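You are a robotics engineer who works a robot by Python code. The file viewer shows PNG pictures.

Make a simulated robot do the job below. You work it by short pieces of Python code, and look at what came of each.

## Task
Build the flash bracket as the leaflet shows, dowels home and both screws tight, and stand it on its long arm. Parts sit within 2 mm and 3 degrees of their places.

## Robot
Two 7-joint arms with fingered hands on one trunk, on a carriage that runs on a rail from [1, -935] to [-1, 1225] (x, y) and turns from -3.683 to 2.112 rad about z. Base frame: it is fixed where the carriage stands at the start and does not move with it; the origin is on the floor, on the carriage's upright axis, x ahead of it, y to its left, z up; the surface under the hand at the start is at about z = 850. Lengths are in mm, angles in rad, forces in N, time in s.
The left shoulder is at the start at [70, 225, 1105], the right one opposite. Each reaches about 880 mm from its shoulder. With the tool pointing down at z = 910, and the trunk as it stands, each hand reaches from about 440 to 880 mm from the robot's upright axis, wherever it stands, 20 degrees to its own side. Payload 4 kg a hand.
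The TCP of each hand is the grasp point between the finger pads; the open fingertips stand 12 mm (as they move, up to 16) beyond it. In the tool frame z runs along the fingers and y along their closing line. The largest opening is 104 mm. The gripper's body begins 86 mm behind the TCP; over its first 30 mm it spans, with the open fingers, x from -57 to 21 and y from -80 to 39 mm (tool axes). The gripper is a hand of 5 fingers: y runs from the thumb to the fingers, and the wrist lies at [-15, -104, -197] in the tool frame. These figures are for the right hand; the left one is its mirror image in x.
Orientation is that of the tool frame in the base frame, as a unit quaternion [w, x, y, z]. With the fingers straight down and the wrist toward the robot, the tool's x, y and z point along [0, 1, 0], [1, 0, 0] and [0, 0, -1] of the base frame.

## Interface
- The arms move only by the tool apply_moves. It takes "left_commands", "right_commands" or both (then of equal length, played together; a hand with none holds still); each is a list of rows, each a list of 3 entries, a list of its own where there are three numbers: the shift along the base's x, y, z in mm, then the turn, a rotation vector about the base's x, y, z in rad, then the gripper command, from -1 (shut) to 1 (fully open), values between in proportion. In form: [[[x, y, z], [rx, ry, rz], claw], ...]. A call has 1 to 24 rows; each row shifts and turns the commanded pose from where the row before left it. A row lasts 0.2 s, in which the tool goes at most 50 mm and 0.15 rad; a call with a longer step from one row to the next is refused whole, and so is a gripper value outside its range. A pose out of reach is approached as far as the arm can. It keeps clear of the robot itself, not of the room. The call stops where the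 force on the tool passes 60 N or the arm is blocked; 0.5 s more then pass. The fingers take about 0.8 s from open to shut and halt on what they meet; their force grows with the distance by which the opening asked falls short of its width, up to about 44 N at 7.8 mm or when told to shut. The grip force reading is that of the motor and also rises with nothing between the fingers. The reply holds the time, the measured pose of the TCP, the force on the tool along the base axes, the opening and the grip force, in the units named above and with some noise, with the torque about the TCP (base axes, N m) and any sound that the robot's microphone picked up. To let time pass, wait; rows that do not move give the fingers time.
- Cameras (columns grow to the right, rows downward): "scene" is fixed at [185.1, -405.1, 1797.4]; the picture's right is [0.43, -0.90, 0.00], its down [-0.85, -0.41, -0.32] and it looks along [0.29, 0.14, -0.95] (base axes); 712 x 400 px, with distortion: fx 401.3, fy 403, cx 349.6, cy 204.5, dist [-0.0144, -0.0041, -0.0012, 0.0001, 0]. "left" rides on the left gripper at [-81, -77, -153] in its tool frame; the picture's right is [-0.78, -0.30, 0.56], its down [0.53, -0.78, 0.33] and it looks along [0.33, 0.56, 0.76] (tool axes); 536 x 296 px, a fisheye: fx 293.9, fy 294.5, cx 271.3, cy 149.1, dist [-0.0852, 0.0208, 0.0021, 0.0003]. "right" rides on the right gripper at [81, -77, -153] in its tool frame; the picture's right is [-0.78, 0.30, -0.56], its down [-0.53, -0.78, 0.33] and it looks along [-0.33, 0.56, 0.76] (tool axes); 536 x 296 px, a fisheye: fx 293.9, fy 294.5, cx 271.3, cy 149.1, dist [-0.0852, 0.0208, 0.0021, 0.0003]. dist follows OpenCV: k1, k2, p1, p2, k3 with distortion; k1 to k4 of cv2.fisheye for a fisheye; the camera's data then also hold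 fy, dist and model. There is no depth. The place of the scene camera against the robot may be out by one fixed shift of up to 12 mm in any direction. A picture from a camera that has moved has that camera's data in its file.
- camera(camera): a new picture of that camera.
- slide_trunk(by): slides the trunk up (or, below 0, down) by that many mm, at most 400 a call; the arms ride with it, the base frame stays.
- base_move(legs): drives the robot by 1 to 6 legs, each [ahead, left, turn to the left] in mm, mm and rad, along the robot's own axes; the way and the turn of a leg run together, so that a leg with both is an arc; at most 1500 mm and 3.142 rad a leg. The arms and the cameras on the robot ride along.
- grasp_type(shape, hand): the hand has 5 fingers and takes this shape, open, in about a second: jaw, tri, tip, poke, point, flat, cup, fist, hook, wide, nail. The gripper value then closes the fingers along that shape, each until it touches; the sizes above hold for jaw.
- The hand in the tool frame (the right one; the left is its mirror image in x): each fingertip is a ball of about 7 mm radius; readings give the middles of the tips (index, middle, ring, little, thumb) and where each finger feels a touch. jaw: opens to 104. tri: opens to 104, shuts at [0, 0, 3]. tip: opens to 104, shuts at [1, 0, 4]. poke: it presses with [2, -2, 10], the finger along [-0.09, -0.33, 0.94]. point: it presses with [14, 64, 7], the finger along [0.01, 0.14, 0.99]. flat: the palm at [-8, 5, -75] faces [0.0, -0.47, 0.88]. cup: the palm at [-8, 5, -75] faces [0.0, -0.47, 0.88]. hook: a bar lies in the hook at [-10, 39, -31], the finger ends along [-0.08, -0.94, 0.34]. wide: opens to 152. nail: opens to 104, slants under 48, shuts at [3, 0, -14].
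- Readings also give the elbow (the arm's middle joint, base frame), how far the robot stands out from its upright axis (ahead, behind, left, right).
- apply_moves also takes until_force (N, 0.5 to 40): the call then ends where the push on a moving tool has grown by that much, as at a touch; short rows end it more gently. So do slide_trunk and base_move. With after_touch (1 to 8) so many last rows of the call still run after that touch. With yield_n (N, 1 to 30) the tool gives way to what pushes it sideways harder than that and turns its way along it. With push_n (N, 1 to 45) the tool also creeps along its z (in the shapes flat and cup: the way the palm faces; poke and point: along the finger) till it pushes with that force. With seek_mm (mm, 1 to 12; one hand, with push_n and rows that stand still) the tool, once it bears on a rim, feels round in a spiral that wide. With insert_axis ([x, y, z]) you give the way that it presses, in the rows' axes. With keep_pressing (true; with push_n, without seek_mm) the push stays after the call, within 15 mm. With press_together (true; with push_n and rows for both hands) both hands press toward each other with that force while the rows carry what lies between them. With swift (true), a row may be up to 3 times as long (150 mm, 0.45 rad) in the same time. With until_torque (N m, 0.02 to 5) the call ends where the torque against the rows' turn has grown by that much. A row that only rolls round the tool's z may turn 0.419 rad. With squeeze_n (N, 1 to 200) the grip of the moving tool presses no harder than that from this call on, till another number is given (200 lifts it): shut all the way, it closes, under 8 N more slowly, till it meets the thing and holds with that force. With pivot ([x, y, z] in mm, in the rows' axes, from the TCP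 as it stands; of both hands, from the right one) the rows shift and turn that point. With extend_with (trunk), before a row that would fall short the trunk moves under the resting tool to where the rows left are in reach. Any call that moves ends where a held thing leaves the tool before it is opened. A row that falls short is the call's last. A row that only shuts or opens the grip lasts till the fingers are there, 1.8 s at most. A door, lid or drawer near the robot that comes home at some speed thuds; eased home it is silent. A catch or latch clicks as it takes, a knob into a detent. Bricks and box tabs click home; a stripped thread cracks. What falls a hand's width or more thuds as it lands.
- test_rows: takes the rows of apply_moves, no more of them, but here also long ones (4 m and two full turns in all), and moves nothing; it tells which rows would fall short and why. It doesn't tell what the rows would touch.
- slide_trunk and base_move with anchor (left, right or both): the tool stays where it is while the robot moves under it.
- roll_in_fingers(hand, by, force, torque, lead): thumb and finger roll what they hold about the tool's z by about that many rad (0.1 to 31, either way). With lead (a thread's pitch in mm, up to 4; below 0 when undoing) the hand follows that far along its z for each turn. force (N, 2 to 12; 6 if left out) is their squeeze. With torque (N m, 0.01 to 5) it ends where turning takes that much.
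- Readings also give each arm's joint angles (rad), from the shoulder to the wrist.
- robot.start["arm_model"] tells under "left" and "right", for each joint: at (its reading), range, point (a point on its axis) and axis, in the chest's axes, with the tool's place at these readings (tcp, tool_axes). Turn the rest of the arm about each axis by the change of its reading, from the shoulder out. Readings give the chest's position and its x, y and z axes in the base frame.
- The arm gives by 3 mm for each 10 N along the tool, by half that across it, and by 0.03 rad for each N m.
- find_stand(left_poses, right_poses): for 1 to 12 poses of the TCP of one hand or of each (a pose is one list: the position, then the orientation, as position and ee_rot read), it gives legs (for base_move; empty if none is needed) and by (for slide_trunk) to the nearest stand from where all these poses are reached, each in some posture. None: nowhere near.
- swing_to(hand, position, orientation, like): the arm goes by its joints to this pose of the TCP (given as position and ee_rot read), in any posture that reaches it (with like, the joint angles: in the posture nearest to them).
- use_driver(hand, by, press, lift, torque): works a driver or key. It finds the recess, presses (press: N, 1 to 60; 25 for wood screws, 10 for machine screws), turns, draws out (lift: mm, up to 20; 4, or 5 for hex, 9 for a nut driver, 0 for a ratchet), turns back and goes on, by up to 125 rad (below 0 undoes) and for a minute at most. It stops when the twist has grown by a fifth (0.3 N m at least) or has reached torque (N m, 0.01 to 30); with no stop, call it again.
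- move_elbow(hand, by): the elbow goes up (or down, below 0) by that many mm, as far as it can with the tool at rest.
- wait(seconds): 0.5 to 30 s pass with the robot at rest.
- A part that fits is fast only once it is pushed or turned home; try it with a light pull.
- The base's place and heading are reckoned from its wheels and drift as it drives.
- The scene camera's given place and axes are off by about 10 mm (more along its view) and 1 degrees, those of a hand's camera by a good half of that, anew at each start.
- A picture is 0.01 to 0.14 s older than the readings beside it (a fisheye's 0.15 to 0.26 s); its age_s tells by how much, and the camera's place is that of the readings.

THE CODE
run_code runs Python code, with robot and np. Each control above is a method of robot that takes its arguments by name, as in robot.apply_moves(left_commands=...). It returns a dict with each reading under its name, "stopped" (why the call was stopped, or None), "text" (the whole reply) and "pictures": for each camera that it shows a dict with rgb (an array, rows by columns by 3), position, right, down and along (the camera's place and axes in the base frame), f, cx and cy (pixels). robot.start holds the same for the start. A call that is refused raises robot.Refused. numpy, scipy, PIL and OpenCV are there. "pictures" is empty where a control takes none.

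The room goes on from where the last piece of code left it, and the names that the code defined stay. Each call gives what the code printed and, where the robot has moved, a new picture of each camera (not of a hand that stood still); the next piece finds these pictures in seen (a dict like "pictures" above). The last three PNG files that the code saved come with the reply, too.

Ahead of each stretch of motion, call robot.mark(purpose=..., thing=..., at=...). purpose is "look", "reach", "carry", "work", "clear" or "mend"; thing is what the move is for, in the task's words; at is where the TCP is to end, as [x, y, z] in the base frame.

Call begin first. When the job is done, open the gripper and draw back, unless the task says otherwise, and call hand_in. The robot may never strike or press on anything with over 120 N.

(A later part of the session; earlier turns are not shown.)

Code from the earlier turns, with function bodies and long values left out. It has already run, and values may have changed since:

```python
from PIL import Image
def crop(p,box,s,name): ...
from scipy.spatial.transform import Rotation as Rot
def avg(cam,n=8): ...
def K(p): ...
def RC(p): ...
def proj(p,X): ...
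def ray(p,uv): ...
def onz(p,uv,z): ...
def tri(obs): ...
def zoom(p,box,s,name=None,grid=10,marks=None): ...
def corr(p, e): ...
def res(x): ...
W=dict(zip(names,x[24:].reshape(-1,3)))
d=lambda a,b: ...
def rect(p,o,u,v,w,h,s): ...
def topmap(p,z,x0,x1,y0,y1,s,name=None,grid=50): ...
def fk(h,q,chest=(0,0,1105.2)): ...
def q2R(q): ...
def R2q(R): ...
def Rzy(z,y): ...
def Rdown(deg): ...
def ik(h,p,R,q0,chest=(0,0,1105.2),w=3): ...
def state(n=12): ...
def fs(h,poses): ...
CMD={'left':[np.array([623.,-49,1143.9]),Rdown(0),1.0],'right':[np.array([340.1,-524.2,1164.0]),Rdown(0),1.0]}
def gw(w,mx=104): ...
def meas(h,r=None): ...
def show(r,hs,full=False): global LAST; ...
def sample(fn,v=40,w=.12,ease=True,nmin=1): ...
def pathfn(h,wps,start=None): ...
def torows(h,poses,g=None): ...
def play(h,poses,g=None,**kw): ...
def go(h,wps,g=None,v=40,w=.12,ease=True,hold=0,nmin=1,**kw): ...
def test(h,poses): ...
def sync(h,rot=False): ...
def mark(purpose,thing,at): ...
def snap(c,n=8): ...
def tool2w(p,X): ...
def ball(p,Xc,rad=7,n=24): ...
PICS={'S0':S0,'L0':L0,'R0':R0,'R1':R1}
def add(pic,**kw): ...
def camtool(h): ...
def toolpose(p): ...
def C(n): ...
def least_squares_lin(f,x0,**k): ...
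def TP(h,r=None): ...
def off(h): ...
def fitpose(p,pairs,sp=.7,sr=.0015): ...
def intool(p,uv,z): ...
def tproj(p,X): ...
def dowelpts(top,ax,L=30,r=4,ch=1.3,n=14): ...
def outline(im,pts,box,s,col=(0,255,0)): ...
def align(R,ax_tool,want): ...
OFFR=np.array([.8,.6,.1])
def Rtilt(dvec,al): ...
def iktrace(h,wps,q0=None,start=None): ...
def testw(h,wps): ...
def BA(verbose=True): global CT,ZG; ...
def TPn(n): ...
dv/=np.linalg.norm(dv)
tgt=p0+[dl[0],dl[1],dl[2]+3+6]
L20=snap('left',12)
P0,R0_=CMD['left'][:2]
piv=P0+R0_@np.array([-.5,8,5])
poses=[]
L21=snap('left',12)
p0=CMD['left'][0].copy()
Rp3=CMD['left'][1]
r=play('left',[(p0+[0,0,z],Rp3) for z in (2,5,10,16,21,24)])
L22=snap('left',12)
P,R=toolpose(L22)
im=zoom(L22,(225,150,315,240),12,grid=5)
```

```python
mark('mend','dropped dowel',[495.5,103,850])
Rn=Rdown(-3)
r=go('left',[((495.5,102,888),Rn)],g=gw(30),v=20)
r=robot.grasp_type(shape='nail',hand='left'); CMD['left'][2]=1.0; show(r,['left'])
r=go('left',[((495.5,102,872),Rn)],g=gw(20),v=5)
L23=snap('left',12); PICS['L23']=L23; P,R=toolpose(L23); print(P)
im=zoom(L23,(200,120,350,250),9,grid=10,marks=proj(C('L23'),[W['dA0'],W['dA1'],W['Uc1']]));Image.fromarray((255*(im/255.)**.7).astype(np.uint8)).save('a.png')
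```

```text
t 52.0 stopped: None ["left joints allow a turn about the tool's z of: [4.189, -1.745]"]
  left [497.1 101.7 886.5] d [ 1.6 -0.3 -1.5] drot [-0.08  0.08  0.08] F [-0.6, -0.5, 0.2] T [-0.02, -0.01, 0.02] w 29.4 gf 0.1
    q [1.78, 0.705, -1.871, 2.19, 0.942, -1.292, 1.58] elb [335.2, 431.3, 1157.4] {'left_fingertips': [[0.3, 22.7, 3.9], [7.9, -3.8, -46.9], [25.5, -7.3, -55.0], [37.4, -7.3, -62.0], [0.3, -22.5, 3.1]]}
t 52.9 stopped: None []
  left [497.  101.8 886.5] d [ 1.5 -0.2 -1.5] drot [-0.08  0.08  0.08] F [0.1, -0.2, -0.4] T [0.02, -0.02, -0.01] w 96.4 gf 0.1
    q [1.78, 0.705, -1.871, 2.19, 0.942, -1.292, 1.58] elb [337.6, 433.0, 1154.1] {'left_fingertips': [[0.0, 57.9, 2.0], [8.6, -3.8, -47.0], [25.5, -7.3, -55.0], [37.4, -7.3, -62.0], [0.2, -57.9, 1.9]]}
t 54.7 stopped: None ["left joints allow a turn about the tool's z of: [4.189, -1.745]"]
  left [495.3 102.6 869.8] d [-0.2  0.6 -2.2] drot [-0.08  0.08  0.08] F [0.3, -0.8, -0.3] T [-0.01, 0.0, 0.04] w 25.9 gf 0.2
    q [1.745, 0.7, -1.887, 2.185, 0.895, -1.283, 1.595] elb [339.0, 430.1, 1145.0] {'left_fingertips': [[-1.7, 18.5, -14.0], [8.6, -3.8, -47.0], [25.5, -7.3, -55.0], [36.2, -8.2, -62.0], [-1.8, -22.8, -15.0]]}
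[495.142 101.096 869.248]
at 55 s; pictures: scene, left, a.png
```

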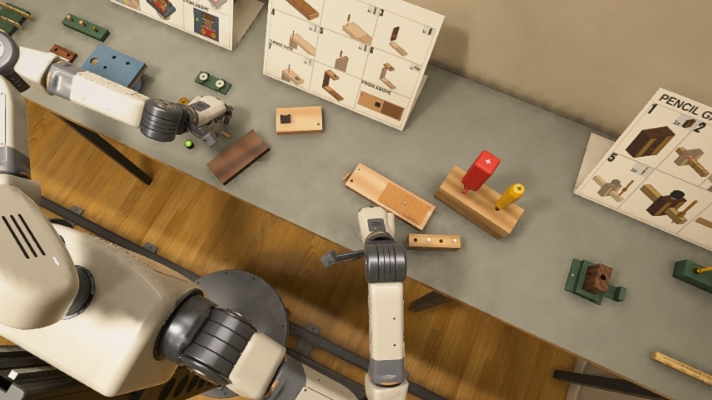

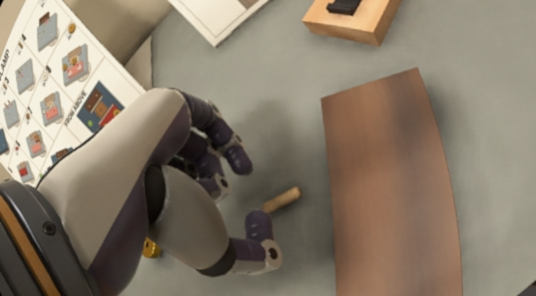

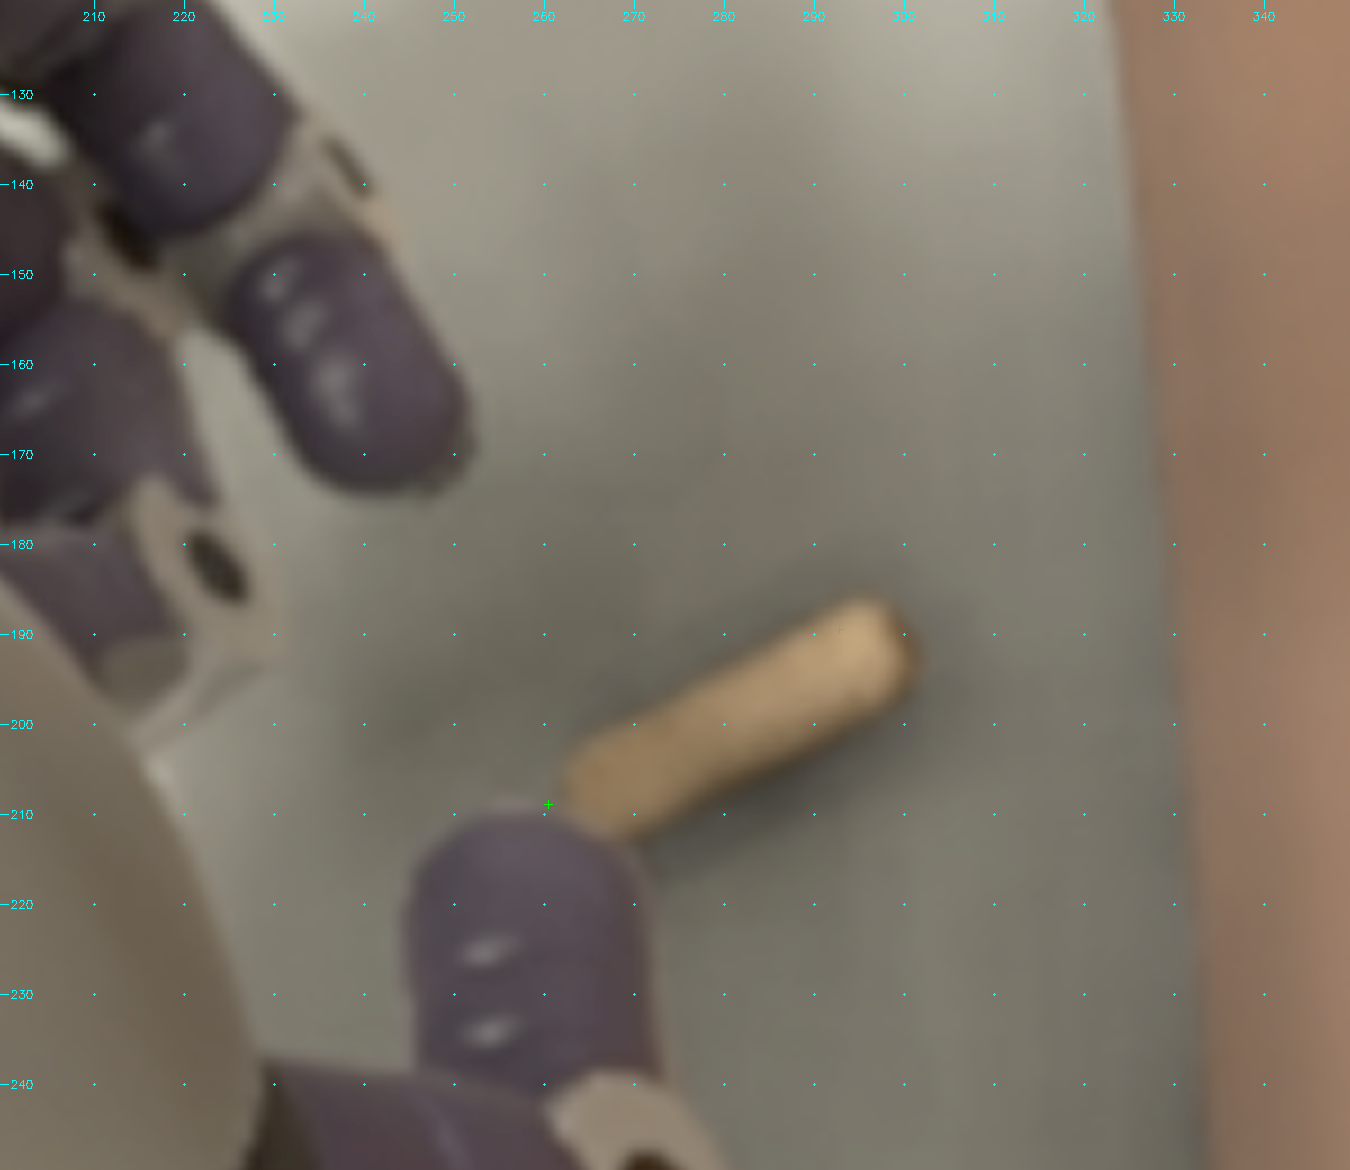

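```python
c,praw,e=fitpose(L23,[('Uc1',(321.0,98.2)),('Uc2',(417.5,67.5))],sp=1.5); print(e,proj(C('L23'),[W['Uc1'],W['Uc2']]))
zoom(L23,(290,0,440,120),8,'b.png',marks=proj(c,[W[k] for k in('Uc1','Uc2','Sc1','Sc4')]))
P,R=toolpose(L23)
ends=onz(C('L23'),[(299.3,190.3),(264.0,208.3)],854.5-1.0); print(ends,np.linalg.norm(ends[0]-ends[1]),(ends-P)@R)
ends2=onz(c,[(299.3,190.3),(264.0,208.3)],ZG['T']+4); print(ends2,(ends2-toolpose(praw)[0])@R)
```

```text
[-2.929  1.657 -1.001 -0.    -0.001 -0.   ] [[316.623 100.492]
 [414.685  69.108]]
[[491.019  80.159 853.5  ]
 [494.493 109.464 853.5  ]] 29.51000926804603 [[-21.079  -3.055  15.802]
 [  8.366  -1.1    15.724]]
[[491.908  84.385 851.917]
 [495.448 114.313 851.917]] [[-19.733  -1.39   19.254]
 [ 10.338   0.6    19.174]]
at 55 s; pictures: b.png
```

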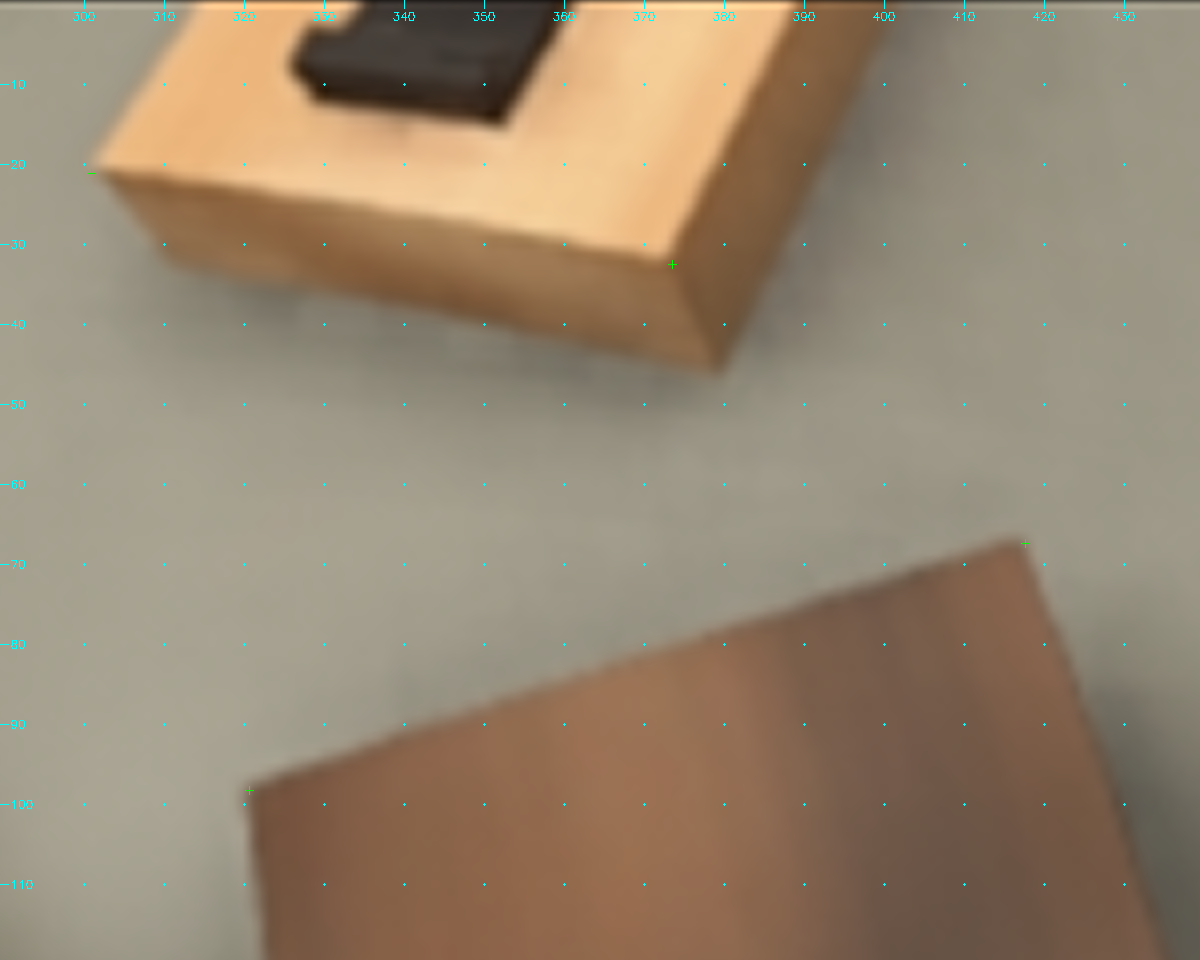

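```python
Rn=Rdown(-6.8)
p0=CMD['left'][0].copy(); tgt=p0+[.8,0,-19]
r=go('left',[(tgt,Rn)],v=10)
r=play('left',[(tgt+[0,0,-z],Rn) for z in np.arange(1.5,16,1.5)],until_force=2.5)
L24=snap('left',12); P,R=toolpose(L24); print(P)
im=zoom(L24,(215,135,315,235),11,grid=10);Image.fromarray((255*(im/255.)**.7).astype(np.uint8)).save('a.png')
```

```text
t 56.1 stopped: None ["left joints allow a turn about the tool's z of: [4.014, -1.745]"]
  left [497.2 103.1 852.6] d [ 0.9  1.1 -0.4] drot [ 0.   -0.   -0.17] F [0.3, 0.5, 0.2] T [-0.04, -0.01, -0.01] w 19.3 gf 0.0
    q [1.707, 0.716, -1.909, 2.175, 0.843, -1.216, 1.539] elb [338.0, 434.8, 1136.2] {'left_fingertips': [[-3.3, 16.6, -13.4], [8.6, -3.8, -47.0], [25.5, -7.3, -55.0], [36.2, -8.2, -62.0], [-2.5, -18.3, -15.1]]}
t 58.3 stopped: stopped in row 9 (left hand): the force on the tool changed by as much as was asked; the commanded pose now lies on the row's line, as far along as the tool got ["left joints allow a turn about the tool's z of: [0.873, -1.745]", "stopped in row 9 (left hand): the force on the tool changed by as much as was asked; the commanded pose now lies on the row's line, as far along as the tool got"]
  left [496.  102.7 843.2] d [-0.3  0.7  5.2] drot [ 0.    0.   -0.17] F [-0.5, 0.1, 1.5] T [0.01, 0.0, 0.01] w 19.6 gf 0.0
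    q [1.684, 0.712, -1.915, 2.169, 0.815, -1.213, 1.55] elb [336.7, 430.9, 1126.5] {'left_fingertips': [[-3.3, 16.6, -13.4], [8.6, -3.8, -47.0], [25.5, -7.3, -55.0], [36.2, -8.2, -62.0], [-2.5, -18.3, -15.1]], 'left_touch': [[-6.0, 12.9, -6.9], None, None, None, None]}
[496.316 100.737 843.531]
at 58 s; pictures: scene, left, a.png
```

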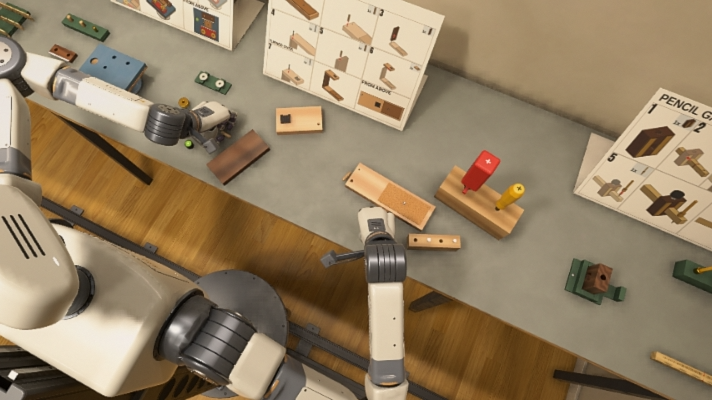

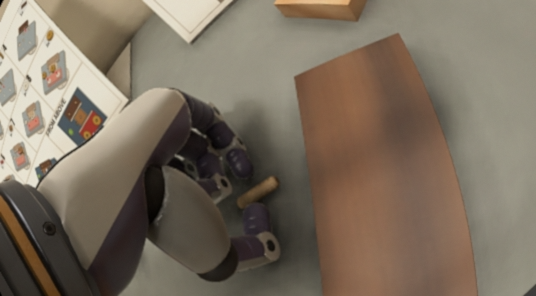

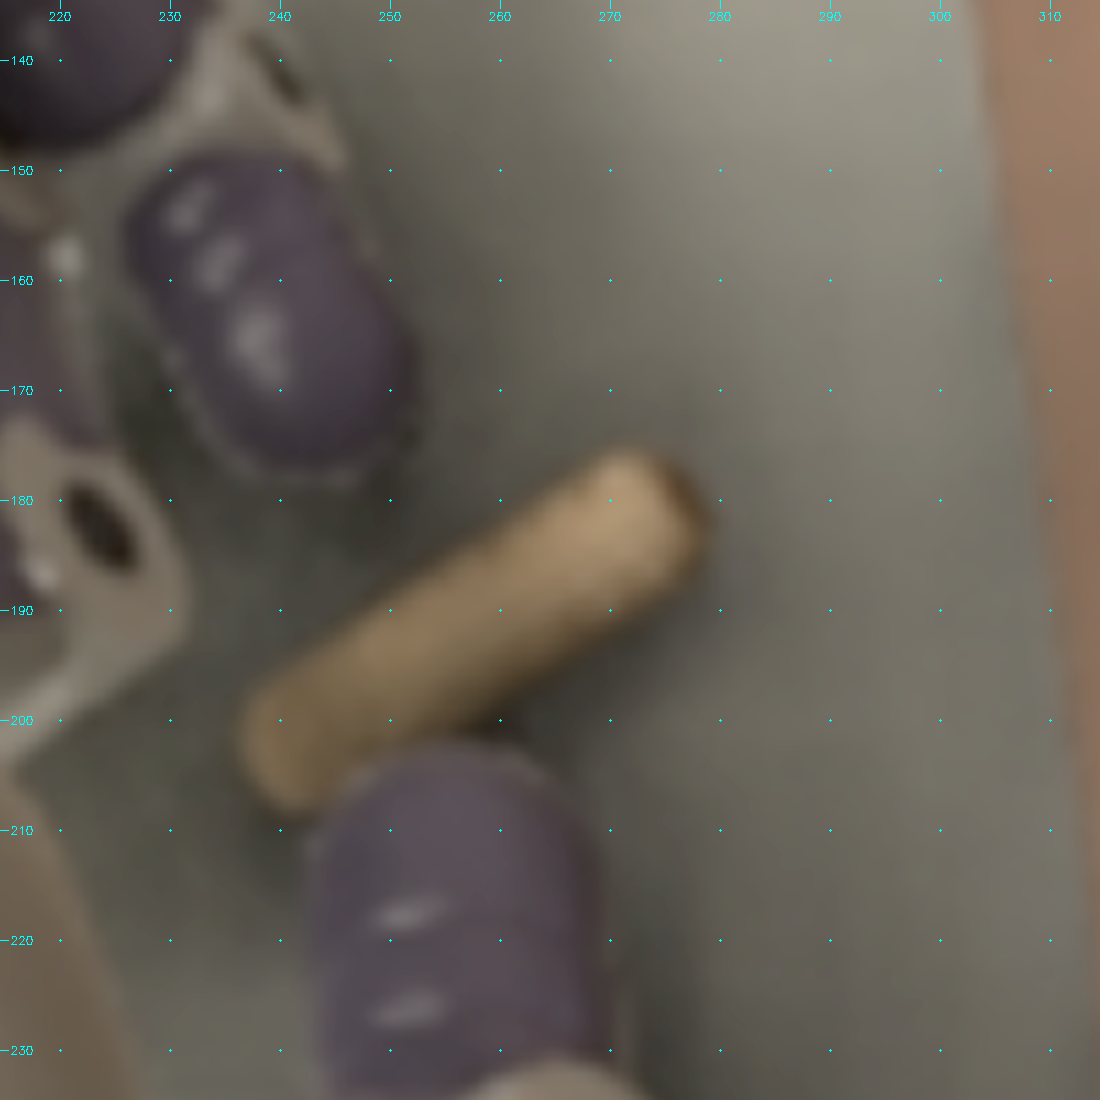

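```python
print(intool(L24,[(276.0,180.3),(238.6,203.8)],-10.9))
CMD['left'][0]=np.array([tgt[0],tgt[1],843.0])
r=robot.apply_moves(left_commands=[[[0,0,0],[0,0,0],gw(20)]]*2+[[[0,0,0],[0,0,0],-1]]*3,push_n=3,squeeze_n=5)
CMD['left'][2]=-1; show(r,['left'])
L25=snap('left',12); P,R=toolpose(L25); print(P)
a=zoom(L25,(215,145,295,225),9,grid=10)
CMD['left'][0][2]=843.0; p0=CMD['left'][0].copy()
r=play('left',[(p0+[0,0,z],Rn) for z in (4,12,20,26)])
L26=snap('left',12)
im=np.hstack([a,zoom(L26,(215,145,295,225),9,grid=10)]);Image.fromarray((255*(im/255.)**.7).astype(np.uint8)).save('a.png')
```

```text
[[-20.298  -2.423 -10.9  ]
 [  9.703  -2.44  -10.9  ]]
t 60.4 stopped: None ["left joints allow a turn about the tool's z of: [0.873, -1.745]"]
  left [496.  102.4 842.9] d [-0.3  0.4 -0.1] drot [-0.16  0.01 -0.17] F [0.2, 0.1, 2.6] T [-0.04, 0.02, -0.02] w 3.5 gf 5.3
    q [1.682, 0.71, -1.915, 2.169, 0.813, -1.213, 1.552] elb [341.4, 433.7, 1128.8] {'left_mean force': [0.68, 0.04, 2.53], 'left_fingertips': [[-3.3, 7.1, -14.1], [10.0, -3.5, -53.3], [24.9, -7.4, -61.1], [35.6, -7.3, -67.2], [-3.4, -10.9, -15.0]], 'left_touch': [[-4.4, 6.3, -9.0], None, None, None, [-2.0, -3.8, -12.6]]}
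[496.286 100.464 843.237]
t 61.6 stopped: None ["left joints allow a turn about the tool's z of: [4.014, -1.745]"]
  left [495.3 101.5 867.9] d [-1.  -0.5 -1.1] drot [ 0.    0.   -0.01] F [-0.8, 0.2, 1.0] T [0.0, 0.0, 0.0] w 1.1 gf 5.3
    q [1.728, 0.724, -1.876, 2.185, 0.885, -1.237, 1.518] elb [337.0, 436.7, 1139.1] {'left_fingertips': [[-4.5, 6.8, -12.7], [9.1, -3.2, -57.1], [25.6, -5.9, -63.4], [36.1, -6.1, -68.8], [-2.1, -11.0, -14.5]], 'left_touch': [[-1.8, 0.6, -10.0], None, None, None, [-2.0, -4.6, -10.7]]}
at 62 s; pictures: scene, left, a.png
```

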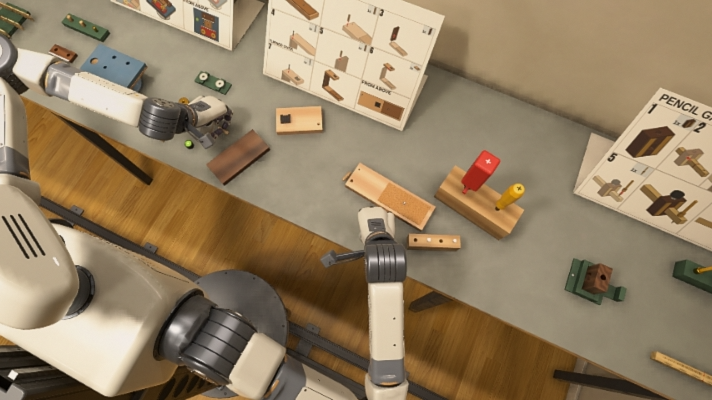

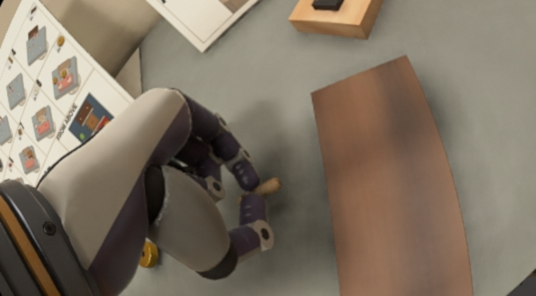

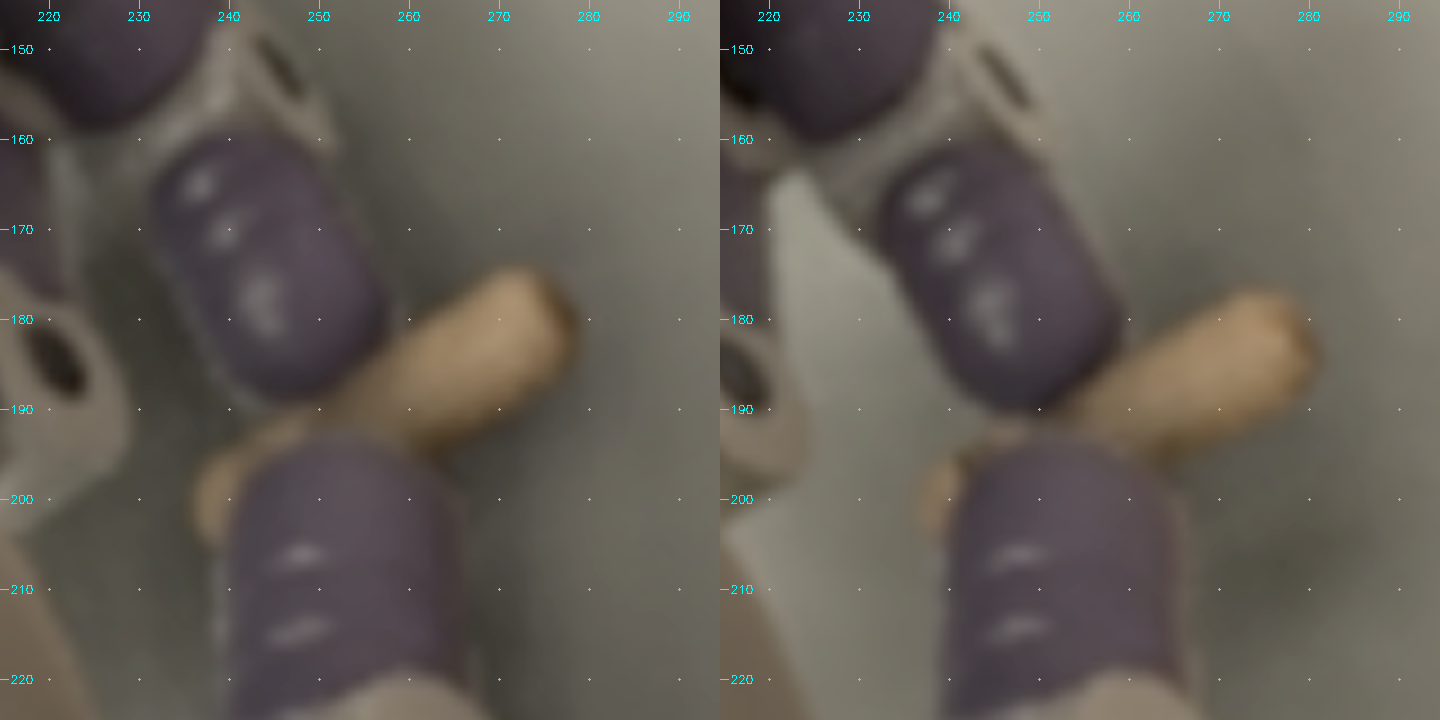

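```python
en=intool(L26,[(278.3,182.0),(239.0,201.0)],-10.5); print(en,np.linalg.norm(en[0]-en[1]))
Rflip=Rzy([1,0,0],[0,-1,0])
for yy in (-170,-200):
  for az in (0,-15,15):
    Rf=Rot.from_euler('z',az,degrees=True).as_matrix()@Rflip
    print(yy,az); wps=[((480,-20,1000),Rot.from_euler('z',-45,degrees=True).as_matrix()@Rzy([0,1,-1],[1,0,0])),((452,yy,960),Rf),((452,yy,884),Rf)]
    iktrace('left',wps); testw('left',wps)
```

```text
[[-21.116  -3.986 -10.5  ]
 [  9.083  -0.632 -10.5  ]] 30.38421354698949
-170 0
[ 480  -20 1000] q [ 2.08  0.15 -1.84  2.11  1.   -1.51  0.98] err 0.0 elb [ 368.  256. 1267.] wr [ 315.  -37. 1150.]
[ 452 -170  960] q [ 2.09 -0.39 -2.29  2.08  0.1  -1.58  1.01] err 0.0 elb [ 345.   81. 1246.] wr [255. -66. 975.]
[ 452 -170  884] q [ 1.79 -0.4  -2.42  1.96 -0.07 -1.66  0.94] err 0.0 elb [ 373.   80. 1159.] wr [255. -66. 899.]
every row is in reach
left fingertips at the last pose, as now bent (base frame): [[439.0, -177.0, 879.0], [395.0, -167.0, 892.0], [388.0, -164.0, 908.0], [383.0, -164.0, 919.0], [437.0, -159.0, 881.0]]
-170 -15
[ 480  -20 1000] q [ 2.08  0.15 -1.84  2.11  1.   -1.51  0.98] err 0.0 elb [ 368.  256. 1267.] wr [ 315.  -37. 1150.]
[ 452 -170  960] q [ 2.04 -0.21 -2.37  2.14 -0.28 -1.4   1.01] err 0.0 elb [ 370.  139. 1242.] wr [289. -18. 975.]
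[ 452 -170  884] q [ 1.84 -0.29 -2.51  2.02 -0.39 -1.49  1.03] err 0.0 elb [ 385.  115. 1174.] wr [289. -18. 899.]
every row is in reach
left fingertips at the last pose, as now bent (base frame): [[437.0, -174.0, 879.0], [398.0, -153.0, 892.0], [392.0, -148.0, 908.0], [387.0, -147.0, 919.0], [440.0, -156.0, 881.0]]
-170 15
[ 480  -20 1000] q [ 2.08  0.15 -1.84  2.11  1.   -1.51  0.98] err 0.0 elb [ 368.  256. 1267.] wr [ 315.  -37. 1150.]
[ 452 -170  960] q [ 1.9  -0.4  -2.14  1.95  0.26 -1.78  0.77] err 0.0 elb [ 364.   77. 1193.] wr [ 235. -120.  975.]
[ 452 -170  884] q [ 1.62 -0.4  -2.26  1.83  0.05 -1.82  0.72] err 0.0 elb [ 377.   78. 1107.] wr [ 234. -120.  899.]
every row is in reach
left fingertips at the last pose, as now bent (base frame): [[441.0, -180.0, 879.0], [396.0, -182.0, 892.0], [388.0, -181.0, 908.0], [384.0, -182.0, 919.0], [435.0, -163.0, 881.0]]
-200 0
[ 480  -20 1000] q [ 2.08  0.15 -1.84  2.11  1.   -1.51  0.98] err 0.0 elb [ 368.  256. 1267.] wr [ 315.  -37. 1150.]
[ 452 -200  960] q [ 2.02 -0.4  -2.24  1.99  0.1  -1.55  0.91] err 0.0 elb [ 352.   78. 1227.] wr [255. -96. 975.]
[ 452 -200  884] q [ 1.73 -0.4  -2.35  1.87 -0.08 -1.61  0.84] err 0.0 elb [ 376.   79. 1139.] wr [255. -96. 899.]
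every row is in reach
left fingertips at the last pose, as now bent (base frame): [[439.0, -207.0, 879.0], [395.0, -197.0, 892.0], [388.0, -194.0, 908.0], [383.0, -194.0, 919.0], [437.0, -189.0, 881.0]]
-200 -15
[ 480  -20 1000] q [ 2.08  0.15 -1.84  2.11  1.   -1.51  0.98] err 0.0 elb [ 368.  256. 1267.] wr [ 315.  -37. 1150.]
[ 452 -200  960] q [ 2.04 -0.28 -2.33  2.06 -0.22 -1.37  1.01] err 0.0 elb [ 364.  117. 1239.] wr [289. -48. 975.]
[ 452 -200  884] q [ 1.84 -0.36 -2.48  1.94 -0.32 -1.45  1.04] err 0.0 elb [ 376.   93. 1174.] wr [289. -48. 899.]
every row is in reach
left fingertips at the last pose, as now bent (base frame): [[437.0, -204.0, 879.0], [398.0, -183.0, 892.0], [392.0, -178.0, 908.0], [387.0, -177.0, 919.0], [440.0, -186.0, 881.0]]
-200 15
[ 480  -20 1000] q [ 2.08  0.15 -1.84  2.11  1.   -1.51  0.98] err 0.0 elb [ 368.  256. 1267.] wr [ 315.  -37. 1150.]
[ 452 -200  960] q [ 1.77 -0.4  -2.07  1.85  0.17 -1.77  0.62] err 0.0 elb [ 372.   76. 1156.] wr [ 235. -150.  975.]
[ 452 -200  884] q [ 1.51 -0.4  -2.19  1.73 -0.03 -1.78  0.59] err 0.0 elb [ 375.   77. 1076.] wr [ 234. -150.  899.]
every row is in reach
left fingertips at the last pose, as now bent (base frame): [[441.0, -210.0, 879.0], [396.0, -212.0, 892.0], [388.0, -211.0, 908.0], [384.0, -212.0, 919.0], [435.0, -193.0, 881.0]]
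at 62 s; pictures: scene
```

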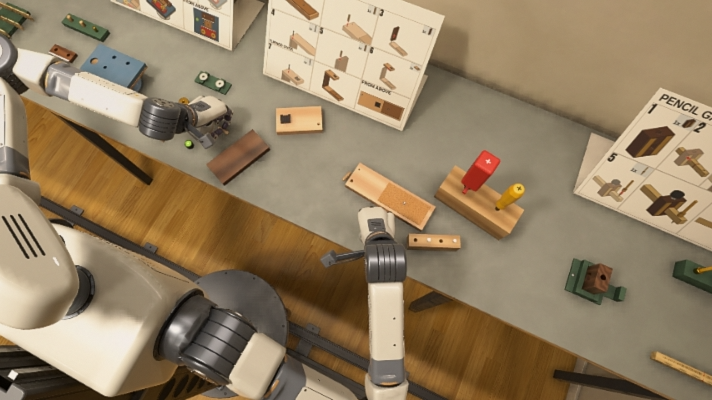

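```python
XM=(W['Mc4']+W['Mc3']-W['Mc1']-W['Mc2']);XM[2]=0;XM/=np.linalg.norm(XM);YM=np.cross([0,0,1],XM)
cM=(W['Mc4']+W['Mc3']+W['Mc1']+W['Mc2'])/4; azM=np.degrees(np.arctan2(YM[1],YM[0]))
print(cM,azM,[(k,((W[k]-cM)@np.array([XM,YM]).T).round(1)) for k in('Mc1','Mc2','Mc3','Mc4','Mdow','Mscr','Mstud','MK1','MK2')])
Rg=Rdown(azM); tgt=np.array([cM[0],cM[1],863.])+Rg@np.array([4,0,0])-OFFR*[1,1,0]
mark('reach','long arm',tgt)
r=robot.grasp_type(shape='jaw',hand='right'); CMD['right'][2]=1.0; show(r,['right'])
r=go('right',[(CMD['right'][0]+[35,0,14],Rdown(18)),(tgt+[-3,0,32],Rg),(tgt+[0,0,18],Rg)],g=gw(92),v=30)
R27=snap('right'); PICS['R27']=R27
c=C('R27'); P,R=toolpose(R27); T=P+np.array(R27['tips'])@R.T; print((T-cM)@np.array([XM,YM]).T,T[:,2])
zoom(R27,(60,0,400,296),3.5,'a.png',marks=proj(c,[W[k] for k in('Mc1','Mc2','Mdow','Mscr','MK1','MK2','Mstud')]))
```

```text
[ 519.783 -363.786  864.993] -6.925173281098765 [('Mc1', array([-110.8,   35.6])), ('Mc2', array([-110.5,  -35.6])), ('Mc3', array([110.8, -35.5])), ('Mc4', array([110.5,  35.5])), ('Mdow', array([-101.5,  -18.4])), ('Mscr', array([-101.5,   17.7])), ('Mstud', array([39.8,  0. ])), ('MK1', array([-19.9, -28.3])), ('MK2', array([-20.4,  29.1]))]
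t 62.5 stopped: None []
  right [ 399.5 -352.2  889.2] d [ 1.5 -0.2 -0.8] drot [ 0.16  0.04 -0.18] F [0.0, 0.0, -0.4] T [-0.02, 0.02, 0.05] w 96.7 gf 0.1
    q [-0.291, 1.101, 0.513, 2.286, 1.349, -1.347, -0.024] elb [42.5, -534.1, 961.0] {'right_fingertips': [[5.3, 56.5, 4.7], [-11.4, 55.5, 4.6], [-28.0, 54.8, 1.6], [-43.2, 47.5, -13.3], [0.9, -57.4, 2.1]]}
t 64.9 stopped: None ["right joints allow a turn about the tool's z of: [2.269, -3.665]"]
  right [ 521.1 -360.6  881. ] d [ 1.6 -0.2  0. ] drot [ 0.24 -0.1  -0.21] F [1.0, 0.1, 0.3] T [-0.01, -0.02, 0.0] w 96.5 gf 0.1
    q [0.482, 1.098, -0.321, 2.066, 0.859, -1.445, 0.7] elb [162.7, -525.9, 969.1] {'right_fingertips': [[6.4, 45.3, 6.4], [-11.2, 53.3, 3.9], [-27.0, 53.9, 0.0], [-42.5, 53.6, -17.3], [0.1, -54.1, 3.9]]}
[[-10.163  45.109]
 [  7.471  53.064]
 [ 23.294  53.623]
 [ 38.889  53.28 ]
 [ -4.102 -54.307]] [875.161 877.565 881.377 898.591 877.606]
at 65 s; pictures: scene, right, a.png
```

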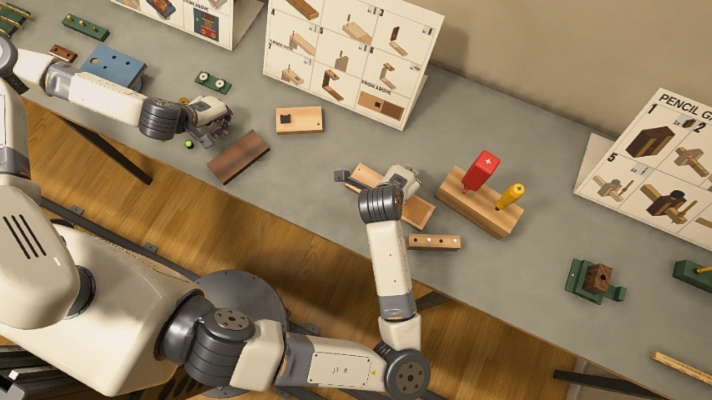

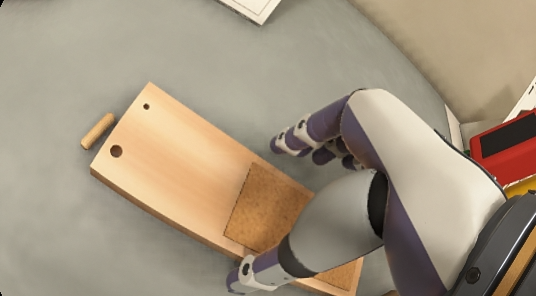

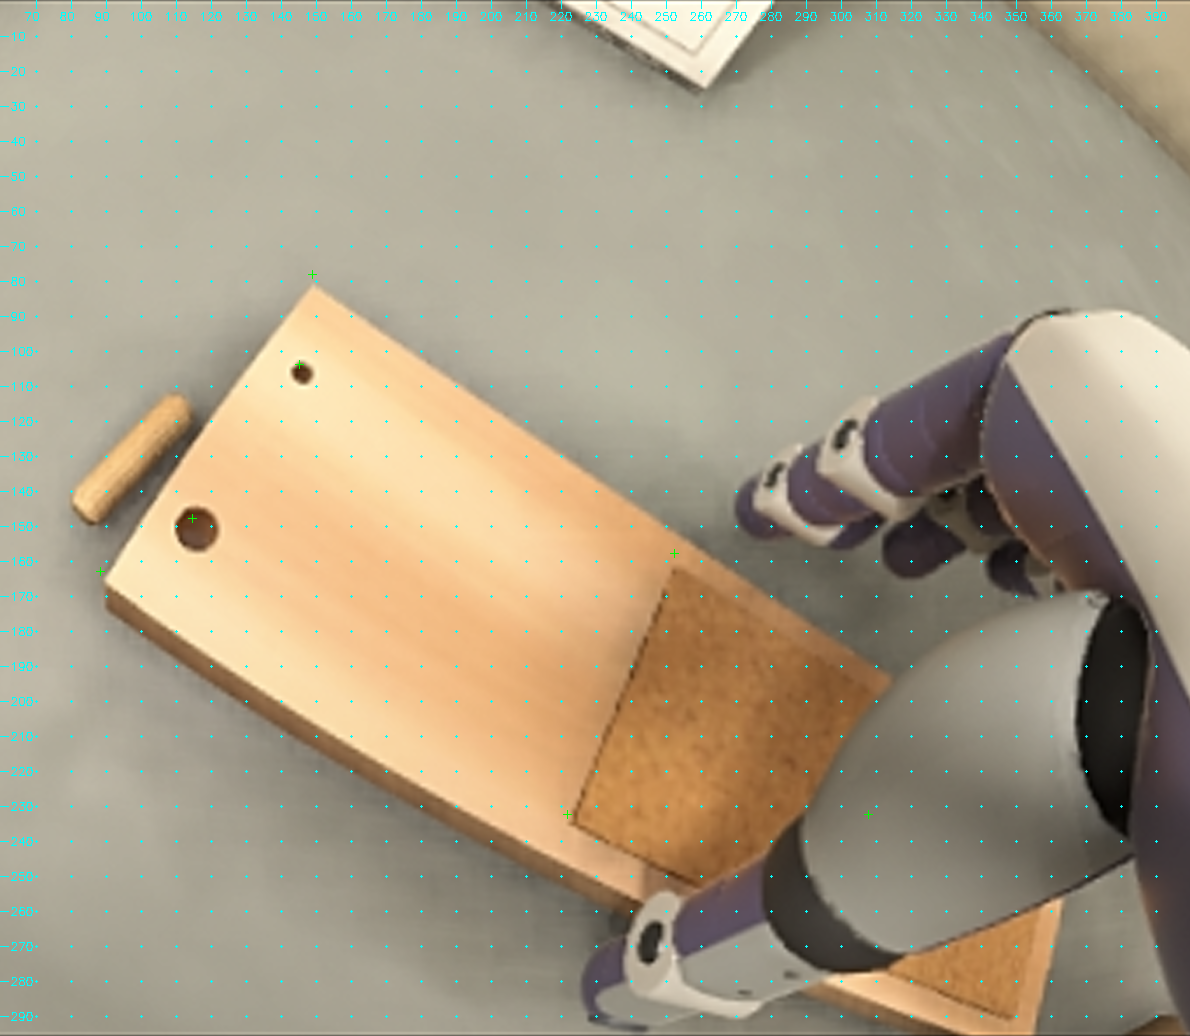

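```python
add('R27',Mdow=(115.8,150.9),Mscr=(145.9,106.2),Mc1=(149.2,80.6),Mc2=(89.2,165.6),MK1=(222.6,235.0),MK2=(252.3,161.2))
tg=tgt+[-1,0,.8]
r=go('right',[(tg,Rg)],g=gw(100),v=10)
r=play('right',[(tg,Rg)]*2,g=-1,squeeze_n=25)
R28=snap('right'); print(toolpose(R28)[0])
```

```text
t 66.1 stopped: None ["right joints allow a turn about the tool's z of: [2.094, -3.665]"]
  right [ 519.6 -359.8  863.8] d [1.1 0.6 0. ] drot [ 0.24 -0.1  -0.21] F [-1.2, 0.0, 0.0] T [0.01, 0.01, 0.02] w 96.7 gf 0.1
    q [0.433, 1.1, -0.325, 2.066, 0.831, -1.401, 0.709] elb [156.5, -523.5, 963.5] {'right_fingertips': [[6.1, 57.1, 3.4], [-11.3, 57.2, 4.2], [-27.1, 58.0, 0.1], [-41.5, 54.1, -17.5], [-0.3, -58.2, 1.6]]}
t 67.8 stopped: None ["right joints allow a turn about the tool's z of: [2.094, -3.665]"]
  right [ 519.5 -359.8  864. ] d [1.  0.6 0.2] drot [ 0.24 -0.1  -0.21] F [-0.2, -0.2, 1.0] T [-0.05, 0.01, 0.01] w 65.4 gf 25.2
    q [0.433, 1.1, -0.325, 2.066, 0.831, -1.403, 0.709] elb [156.5, -523.5, 963.5] {'right_mean force': [-0.11, -0.2, 0.03], 'right_fingertips': [[6.1, 38.4, 4.5], [-10.6, 39.1, 3.7], [-27.5, 39.6, 0.1], [-43.6, 43.7, -12.2], [0.2, -41.5, 3.4]], 'right_touch': [[5.7, 33.6, 3.8], [-10.6, 34.4, 4.5], [-27.4, 33.9, 0.1], None, [-0.3, -36.3, 2.7]]}
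[ 519.501 -358.977  865.362]
at 68 s; pictures: scene, right
```

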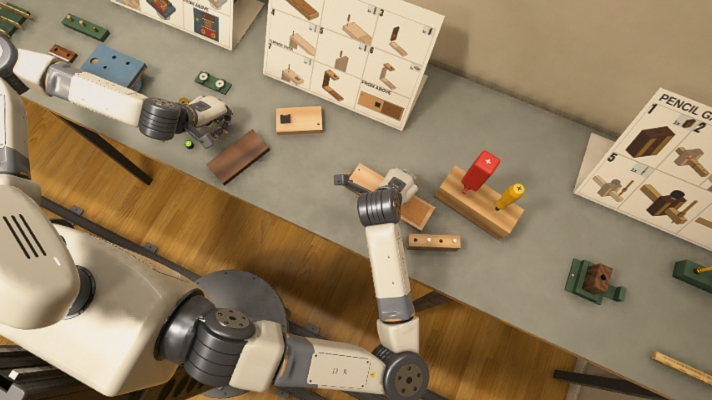

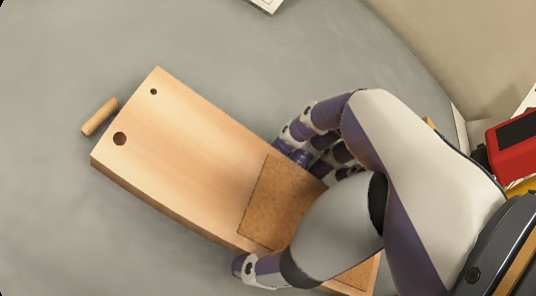

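```python
p0=CMD['right'][0].copy(); hole_t=(W['Mdow']-p0-OFFR*[1,1,0])@Rg
Rg2=Rdown(0); tg2=np.array([430,-160,W['Mdow'][2]])-Rg2@hole_t-OFFR*[1,1,0]; print(tg2)
mark('carry','long arm',tg2)
up=[(p0+[0,0,z],Rg) for z in (4,11,17)]
poses=up+sample(pathfn('right',[(p0+[-12,42,19],Rdown(-5)),(tg2+[0,0,16],Rg2),(tg2+[0,0,4],Rg2)],start=up[-1]),v=25)
r=play('right',poses)
r=play('right',[(tg2+[0,0,z],Rg2) for z in (2.5,1,0,-1)],until_force=3)
R29=snap('right'); print(toolpose(R29)[0])
```

```text
[ 446.626 -258.265  863.8  ]
t 70.5 stopped: None ["right joints allow a turn about the tool's z of: [1.745, -4.014]"]
  right [ 447.9 -256.9  867.2] d [ 1.3  1.4 -0.6] drot [ 0.    0.   -0.24] F [0.3, -0.1, -2.3] T [0.03, 0.04, -0.02] w 60.2 gf 25.4
    q [0.447, 1.018, -0.424, 2.391, 0.747, -1.593, 0.883] elb [167.2, -511.5, 941.5] {'right_fingertips': [[6.4, 38.2, 3.9], [-10.6, 39.1, 3.7], [-27.5, 39.6, 0.1], [-43.0, 40.9, -12.9], [-0.1, -40.0, 2.7]], 'right_touch': [[5.5, 34.0, 3.7], [-10.9, 33.7, 4.0], [-26.9, 34.0, -0.1], None, [-0.4, -36.2, 3.8]]}
t 71.5 stopped: None ["right joints allow a turn about the tool's z of: [1.745, -4.014]"]
  right [ 448.2 -258.6  862.1] d [ 1.6 -0.3 -0.7] drot [ 0.    0.   -0.24] F [0.4, -0.6, -0.1] T [0.01, 0.01, -0.01] w 60.2 gf 25.2
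    q [0.435, 1.018, -0.426, 2.389, 0.735, -1.581, 0.883] elb [165.2, -511.8, 941.0] {'right_fingertips': [[6.4, 38.2, 3.9], [-10.6, 39.1, 3.7], [-27.5, 39.6, 0.1], [-43.0, 40.9, -12.9], [-0.1, -40.0, 2.7]], 'right_touch': [[5.3, 33.7, 4.2], [-10.7, 35.1, 3.6], [-27.5, 34.2, -0.5], None, [1.0, -36.1, 3.1]]}
[ 447.267 -257.866  864.031]
at 72 s; pictures: scene, right
```

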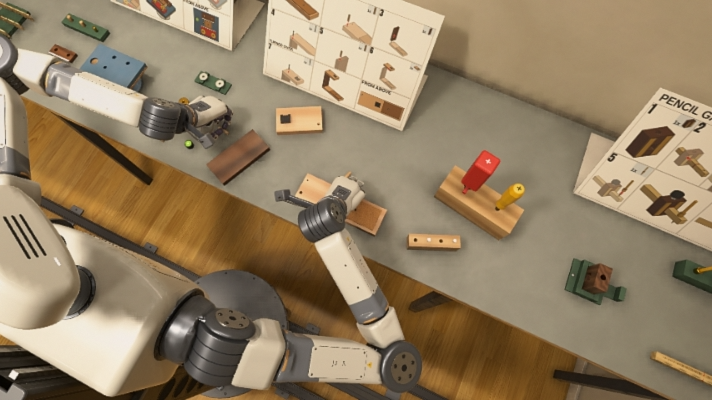

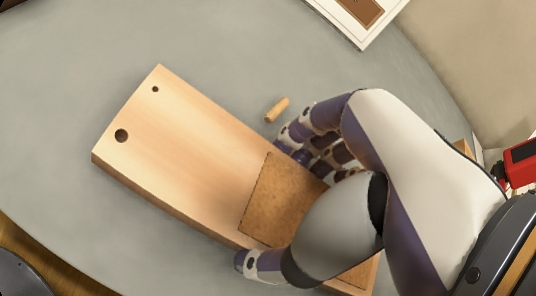

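```python
p0=CMD['right'][0].copy()
obs=np.array([510.,-138,892])
wps=[(p0+[4,4,40],Rdown(5)),((492,-190,915),Rdown(75)),(obs,Rdown(135))]
iktrace('right',wps); testw('right',wps)
mark('clear','long arm',obs)
r=play('right',[(p0,Rg2)]*2+[(p0+[0,0,z],Rg2) for z in (3,10,20)],g=gw(82))
r=go('right',wps,g=gw(40),v=35,w=.14)
r=robot.grasp_type(shape='poke',hand='right'); CMD['right'][2]=1.0; show(r,['right'])
R30=snap('right',12); S30=snap('scene',12); PICS['R30']=R30; PICS['S30']=S30
zoom(R30,(100,30,330,230),6,'a.png')
zoom(S30,(290,165,400,245),12,'b.png')
```

```text
[ 451. -254.  903.] q [ 0.54  1.02 -0.39  2.38  0.88 -1.62  0.79] err 0.0 elb [ 180. -511.  957.] wr [ 348. -278. 1100.]
[ 492 -190  915] q [ 0.81  0.79 -0.5   1.91  1.52 -1.58 -0.5 ] err 0.0 elb [ 259. -460.  948.] wr [ 479. -295. 1112.]
[ 510. -138.  892.] q [ 1.05  0.46 -0.74  1.43  1.68 -2.01 -1.41] err 0.0 elb [ 347. -362.  963.] wr [ 594. -201. 1089.]
every row is in reach
right fingertips at the last pose, as now bent (base frame): [[480.0, -115.0, 888.0], [492.0, -102.0, 888.0], [503.0, -91.0, 892.0], [514.0, -79.0, 904.0], [539.0, -166.0, 889.0]]
t 73.6 stopped: None ["right joints allow a turn about the tool's z of: [1.745, -4.014]"]
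  right [ 446.7 -258.3  884.3] d [ 0.1 -0.   1.5] drot [ 0.    0.   -0.24] F [-0.7, -0.1, 0.3] T [-0.04, 0.0, -0.05] w 83.9 gf 0.1
    q [0.49, 1.014, -0.408, 2.395, 0.785, -1.632, 0.88] elb [174.4, -509.1, 946.1] {'right_fingertips': [[5.9, 48.1, 4.1], [-11.3, 48.0, 3.9], [-27.2, 48.7, -0.9], [-42.2, 45.7, -13.0], [1.1, -48.9, 3.6]]}
t 77.7 stopped: None ["right joints allow a turn about the tool's z of: [4.538, -1.745]"]
  right [ 511.5 -138.1  891.4] d [ 1.5 -0.1 -0.6] drot [ 0.06  0.15 -0.23] F [0.2, 0.1, -0.2] T [-0.03, 0.01, -0.01] w 38.3 gf 0.0
    q [1.21, 0.564, -1.03, 1.419, 1.88, -1.827, -1.449] elb [351.2, -395.1, 1007.1] {'right_fingertips': [[6.0, 26.6, 4.5], [-11.2, 26.6, 4.4], [-26.1, 28.3, 0.2], [-44.0, 30.0, -12.2], [0.2, -28.0, 2.8]]}
t 79.3 stopped: None []
  right [ 511.6 -138.2  891.5] d [ 1.6 -0.2 -0.5] drot [ 0.06  0.15 -0.33] F [0.4, -0.1, -0.5] T [-0.02, -0.01, 0.0] w 0.2 gf 0.0
    q [1.21, 0.564, -1.028, 1.419, 1.88, -1.826, -1.447] elb [349.0, -392.4, 1006.7] {'right_fingertips': [[3.5, 3.4, 4.1], [-7.5, -2.5, -45.5], [-24.5, -7.7, -50.6], [-38.0, -9.2, -56.4], [12.0, -0.2, -37.3]]}
at 79 s; pictures: scene, right, a.png, b.png
```

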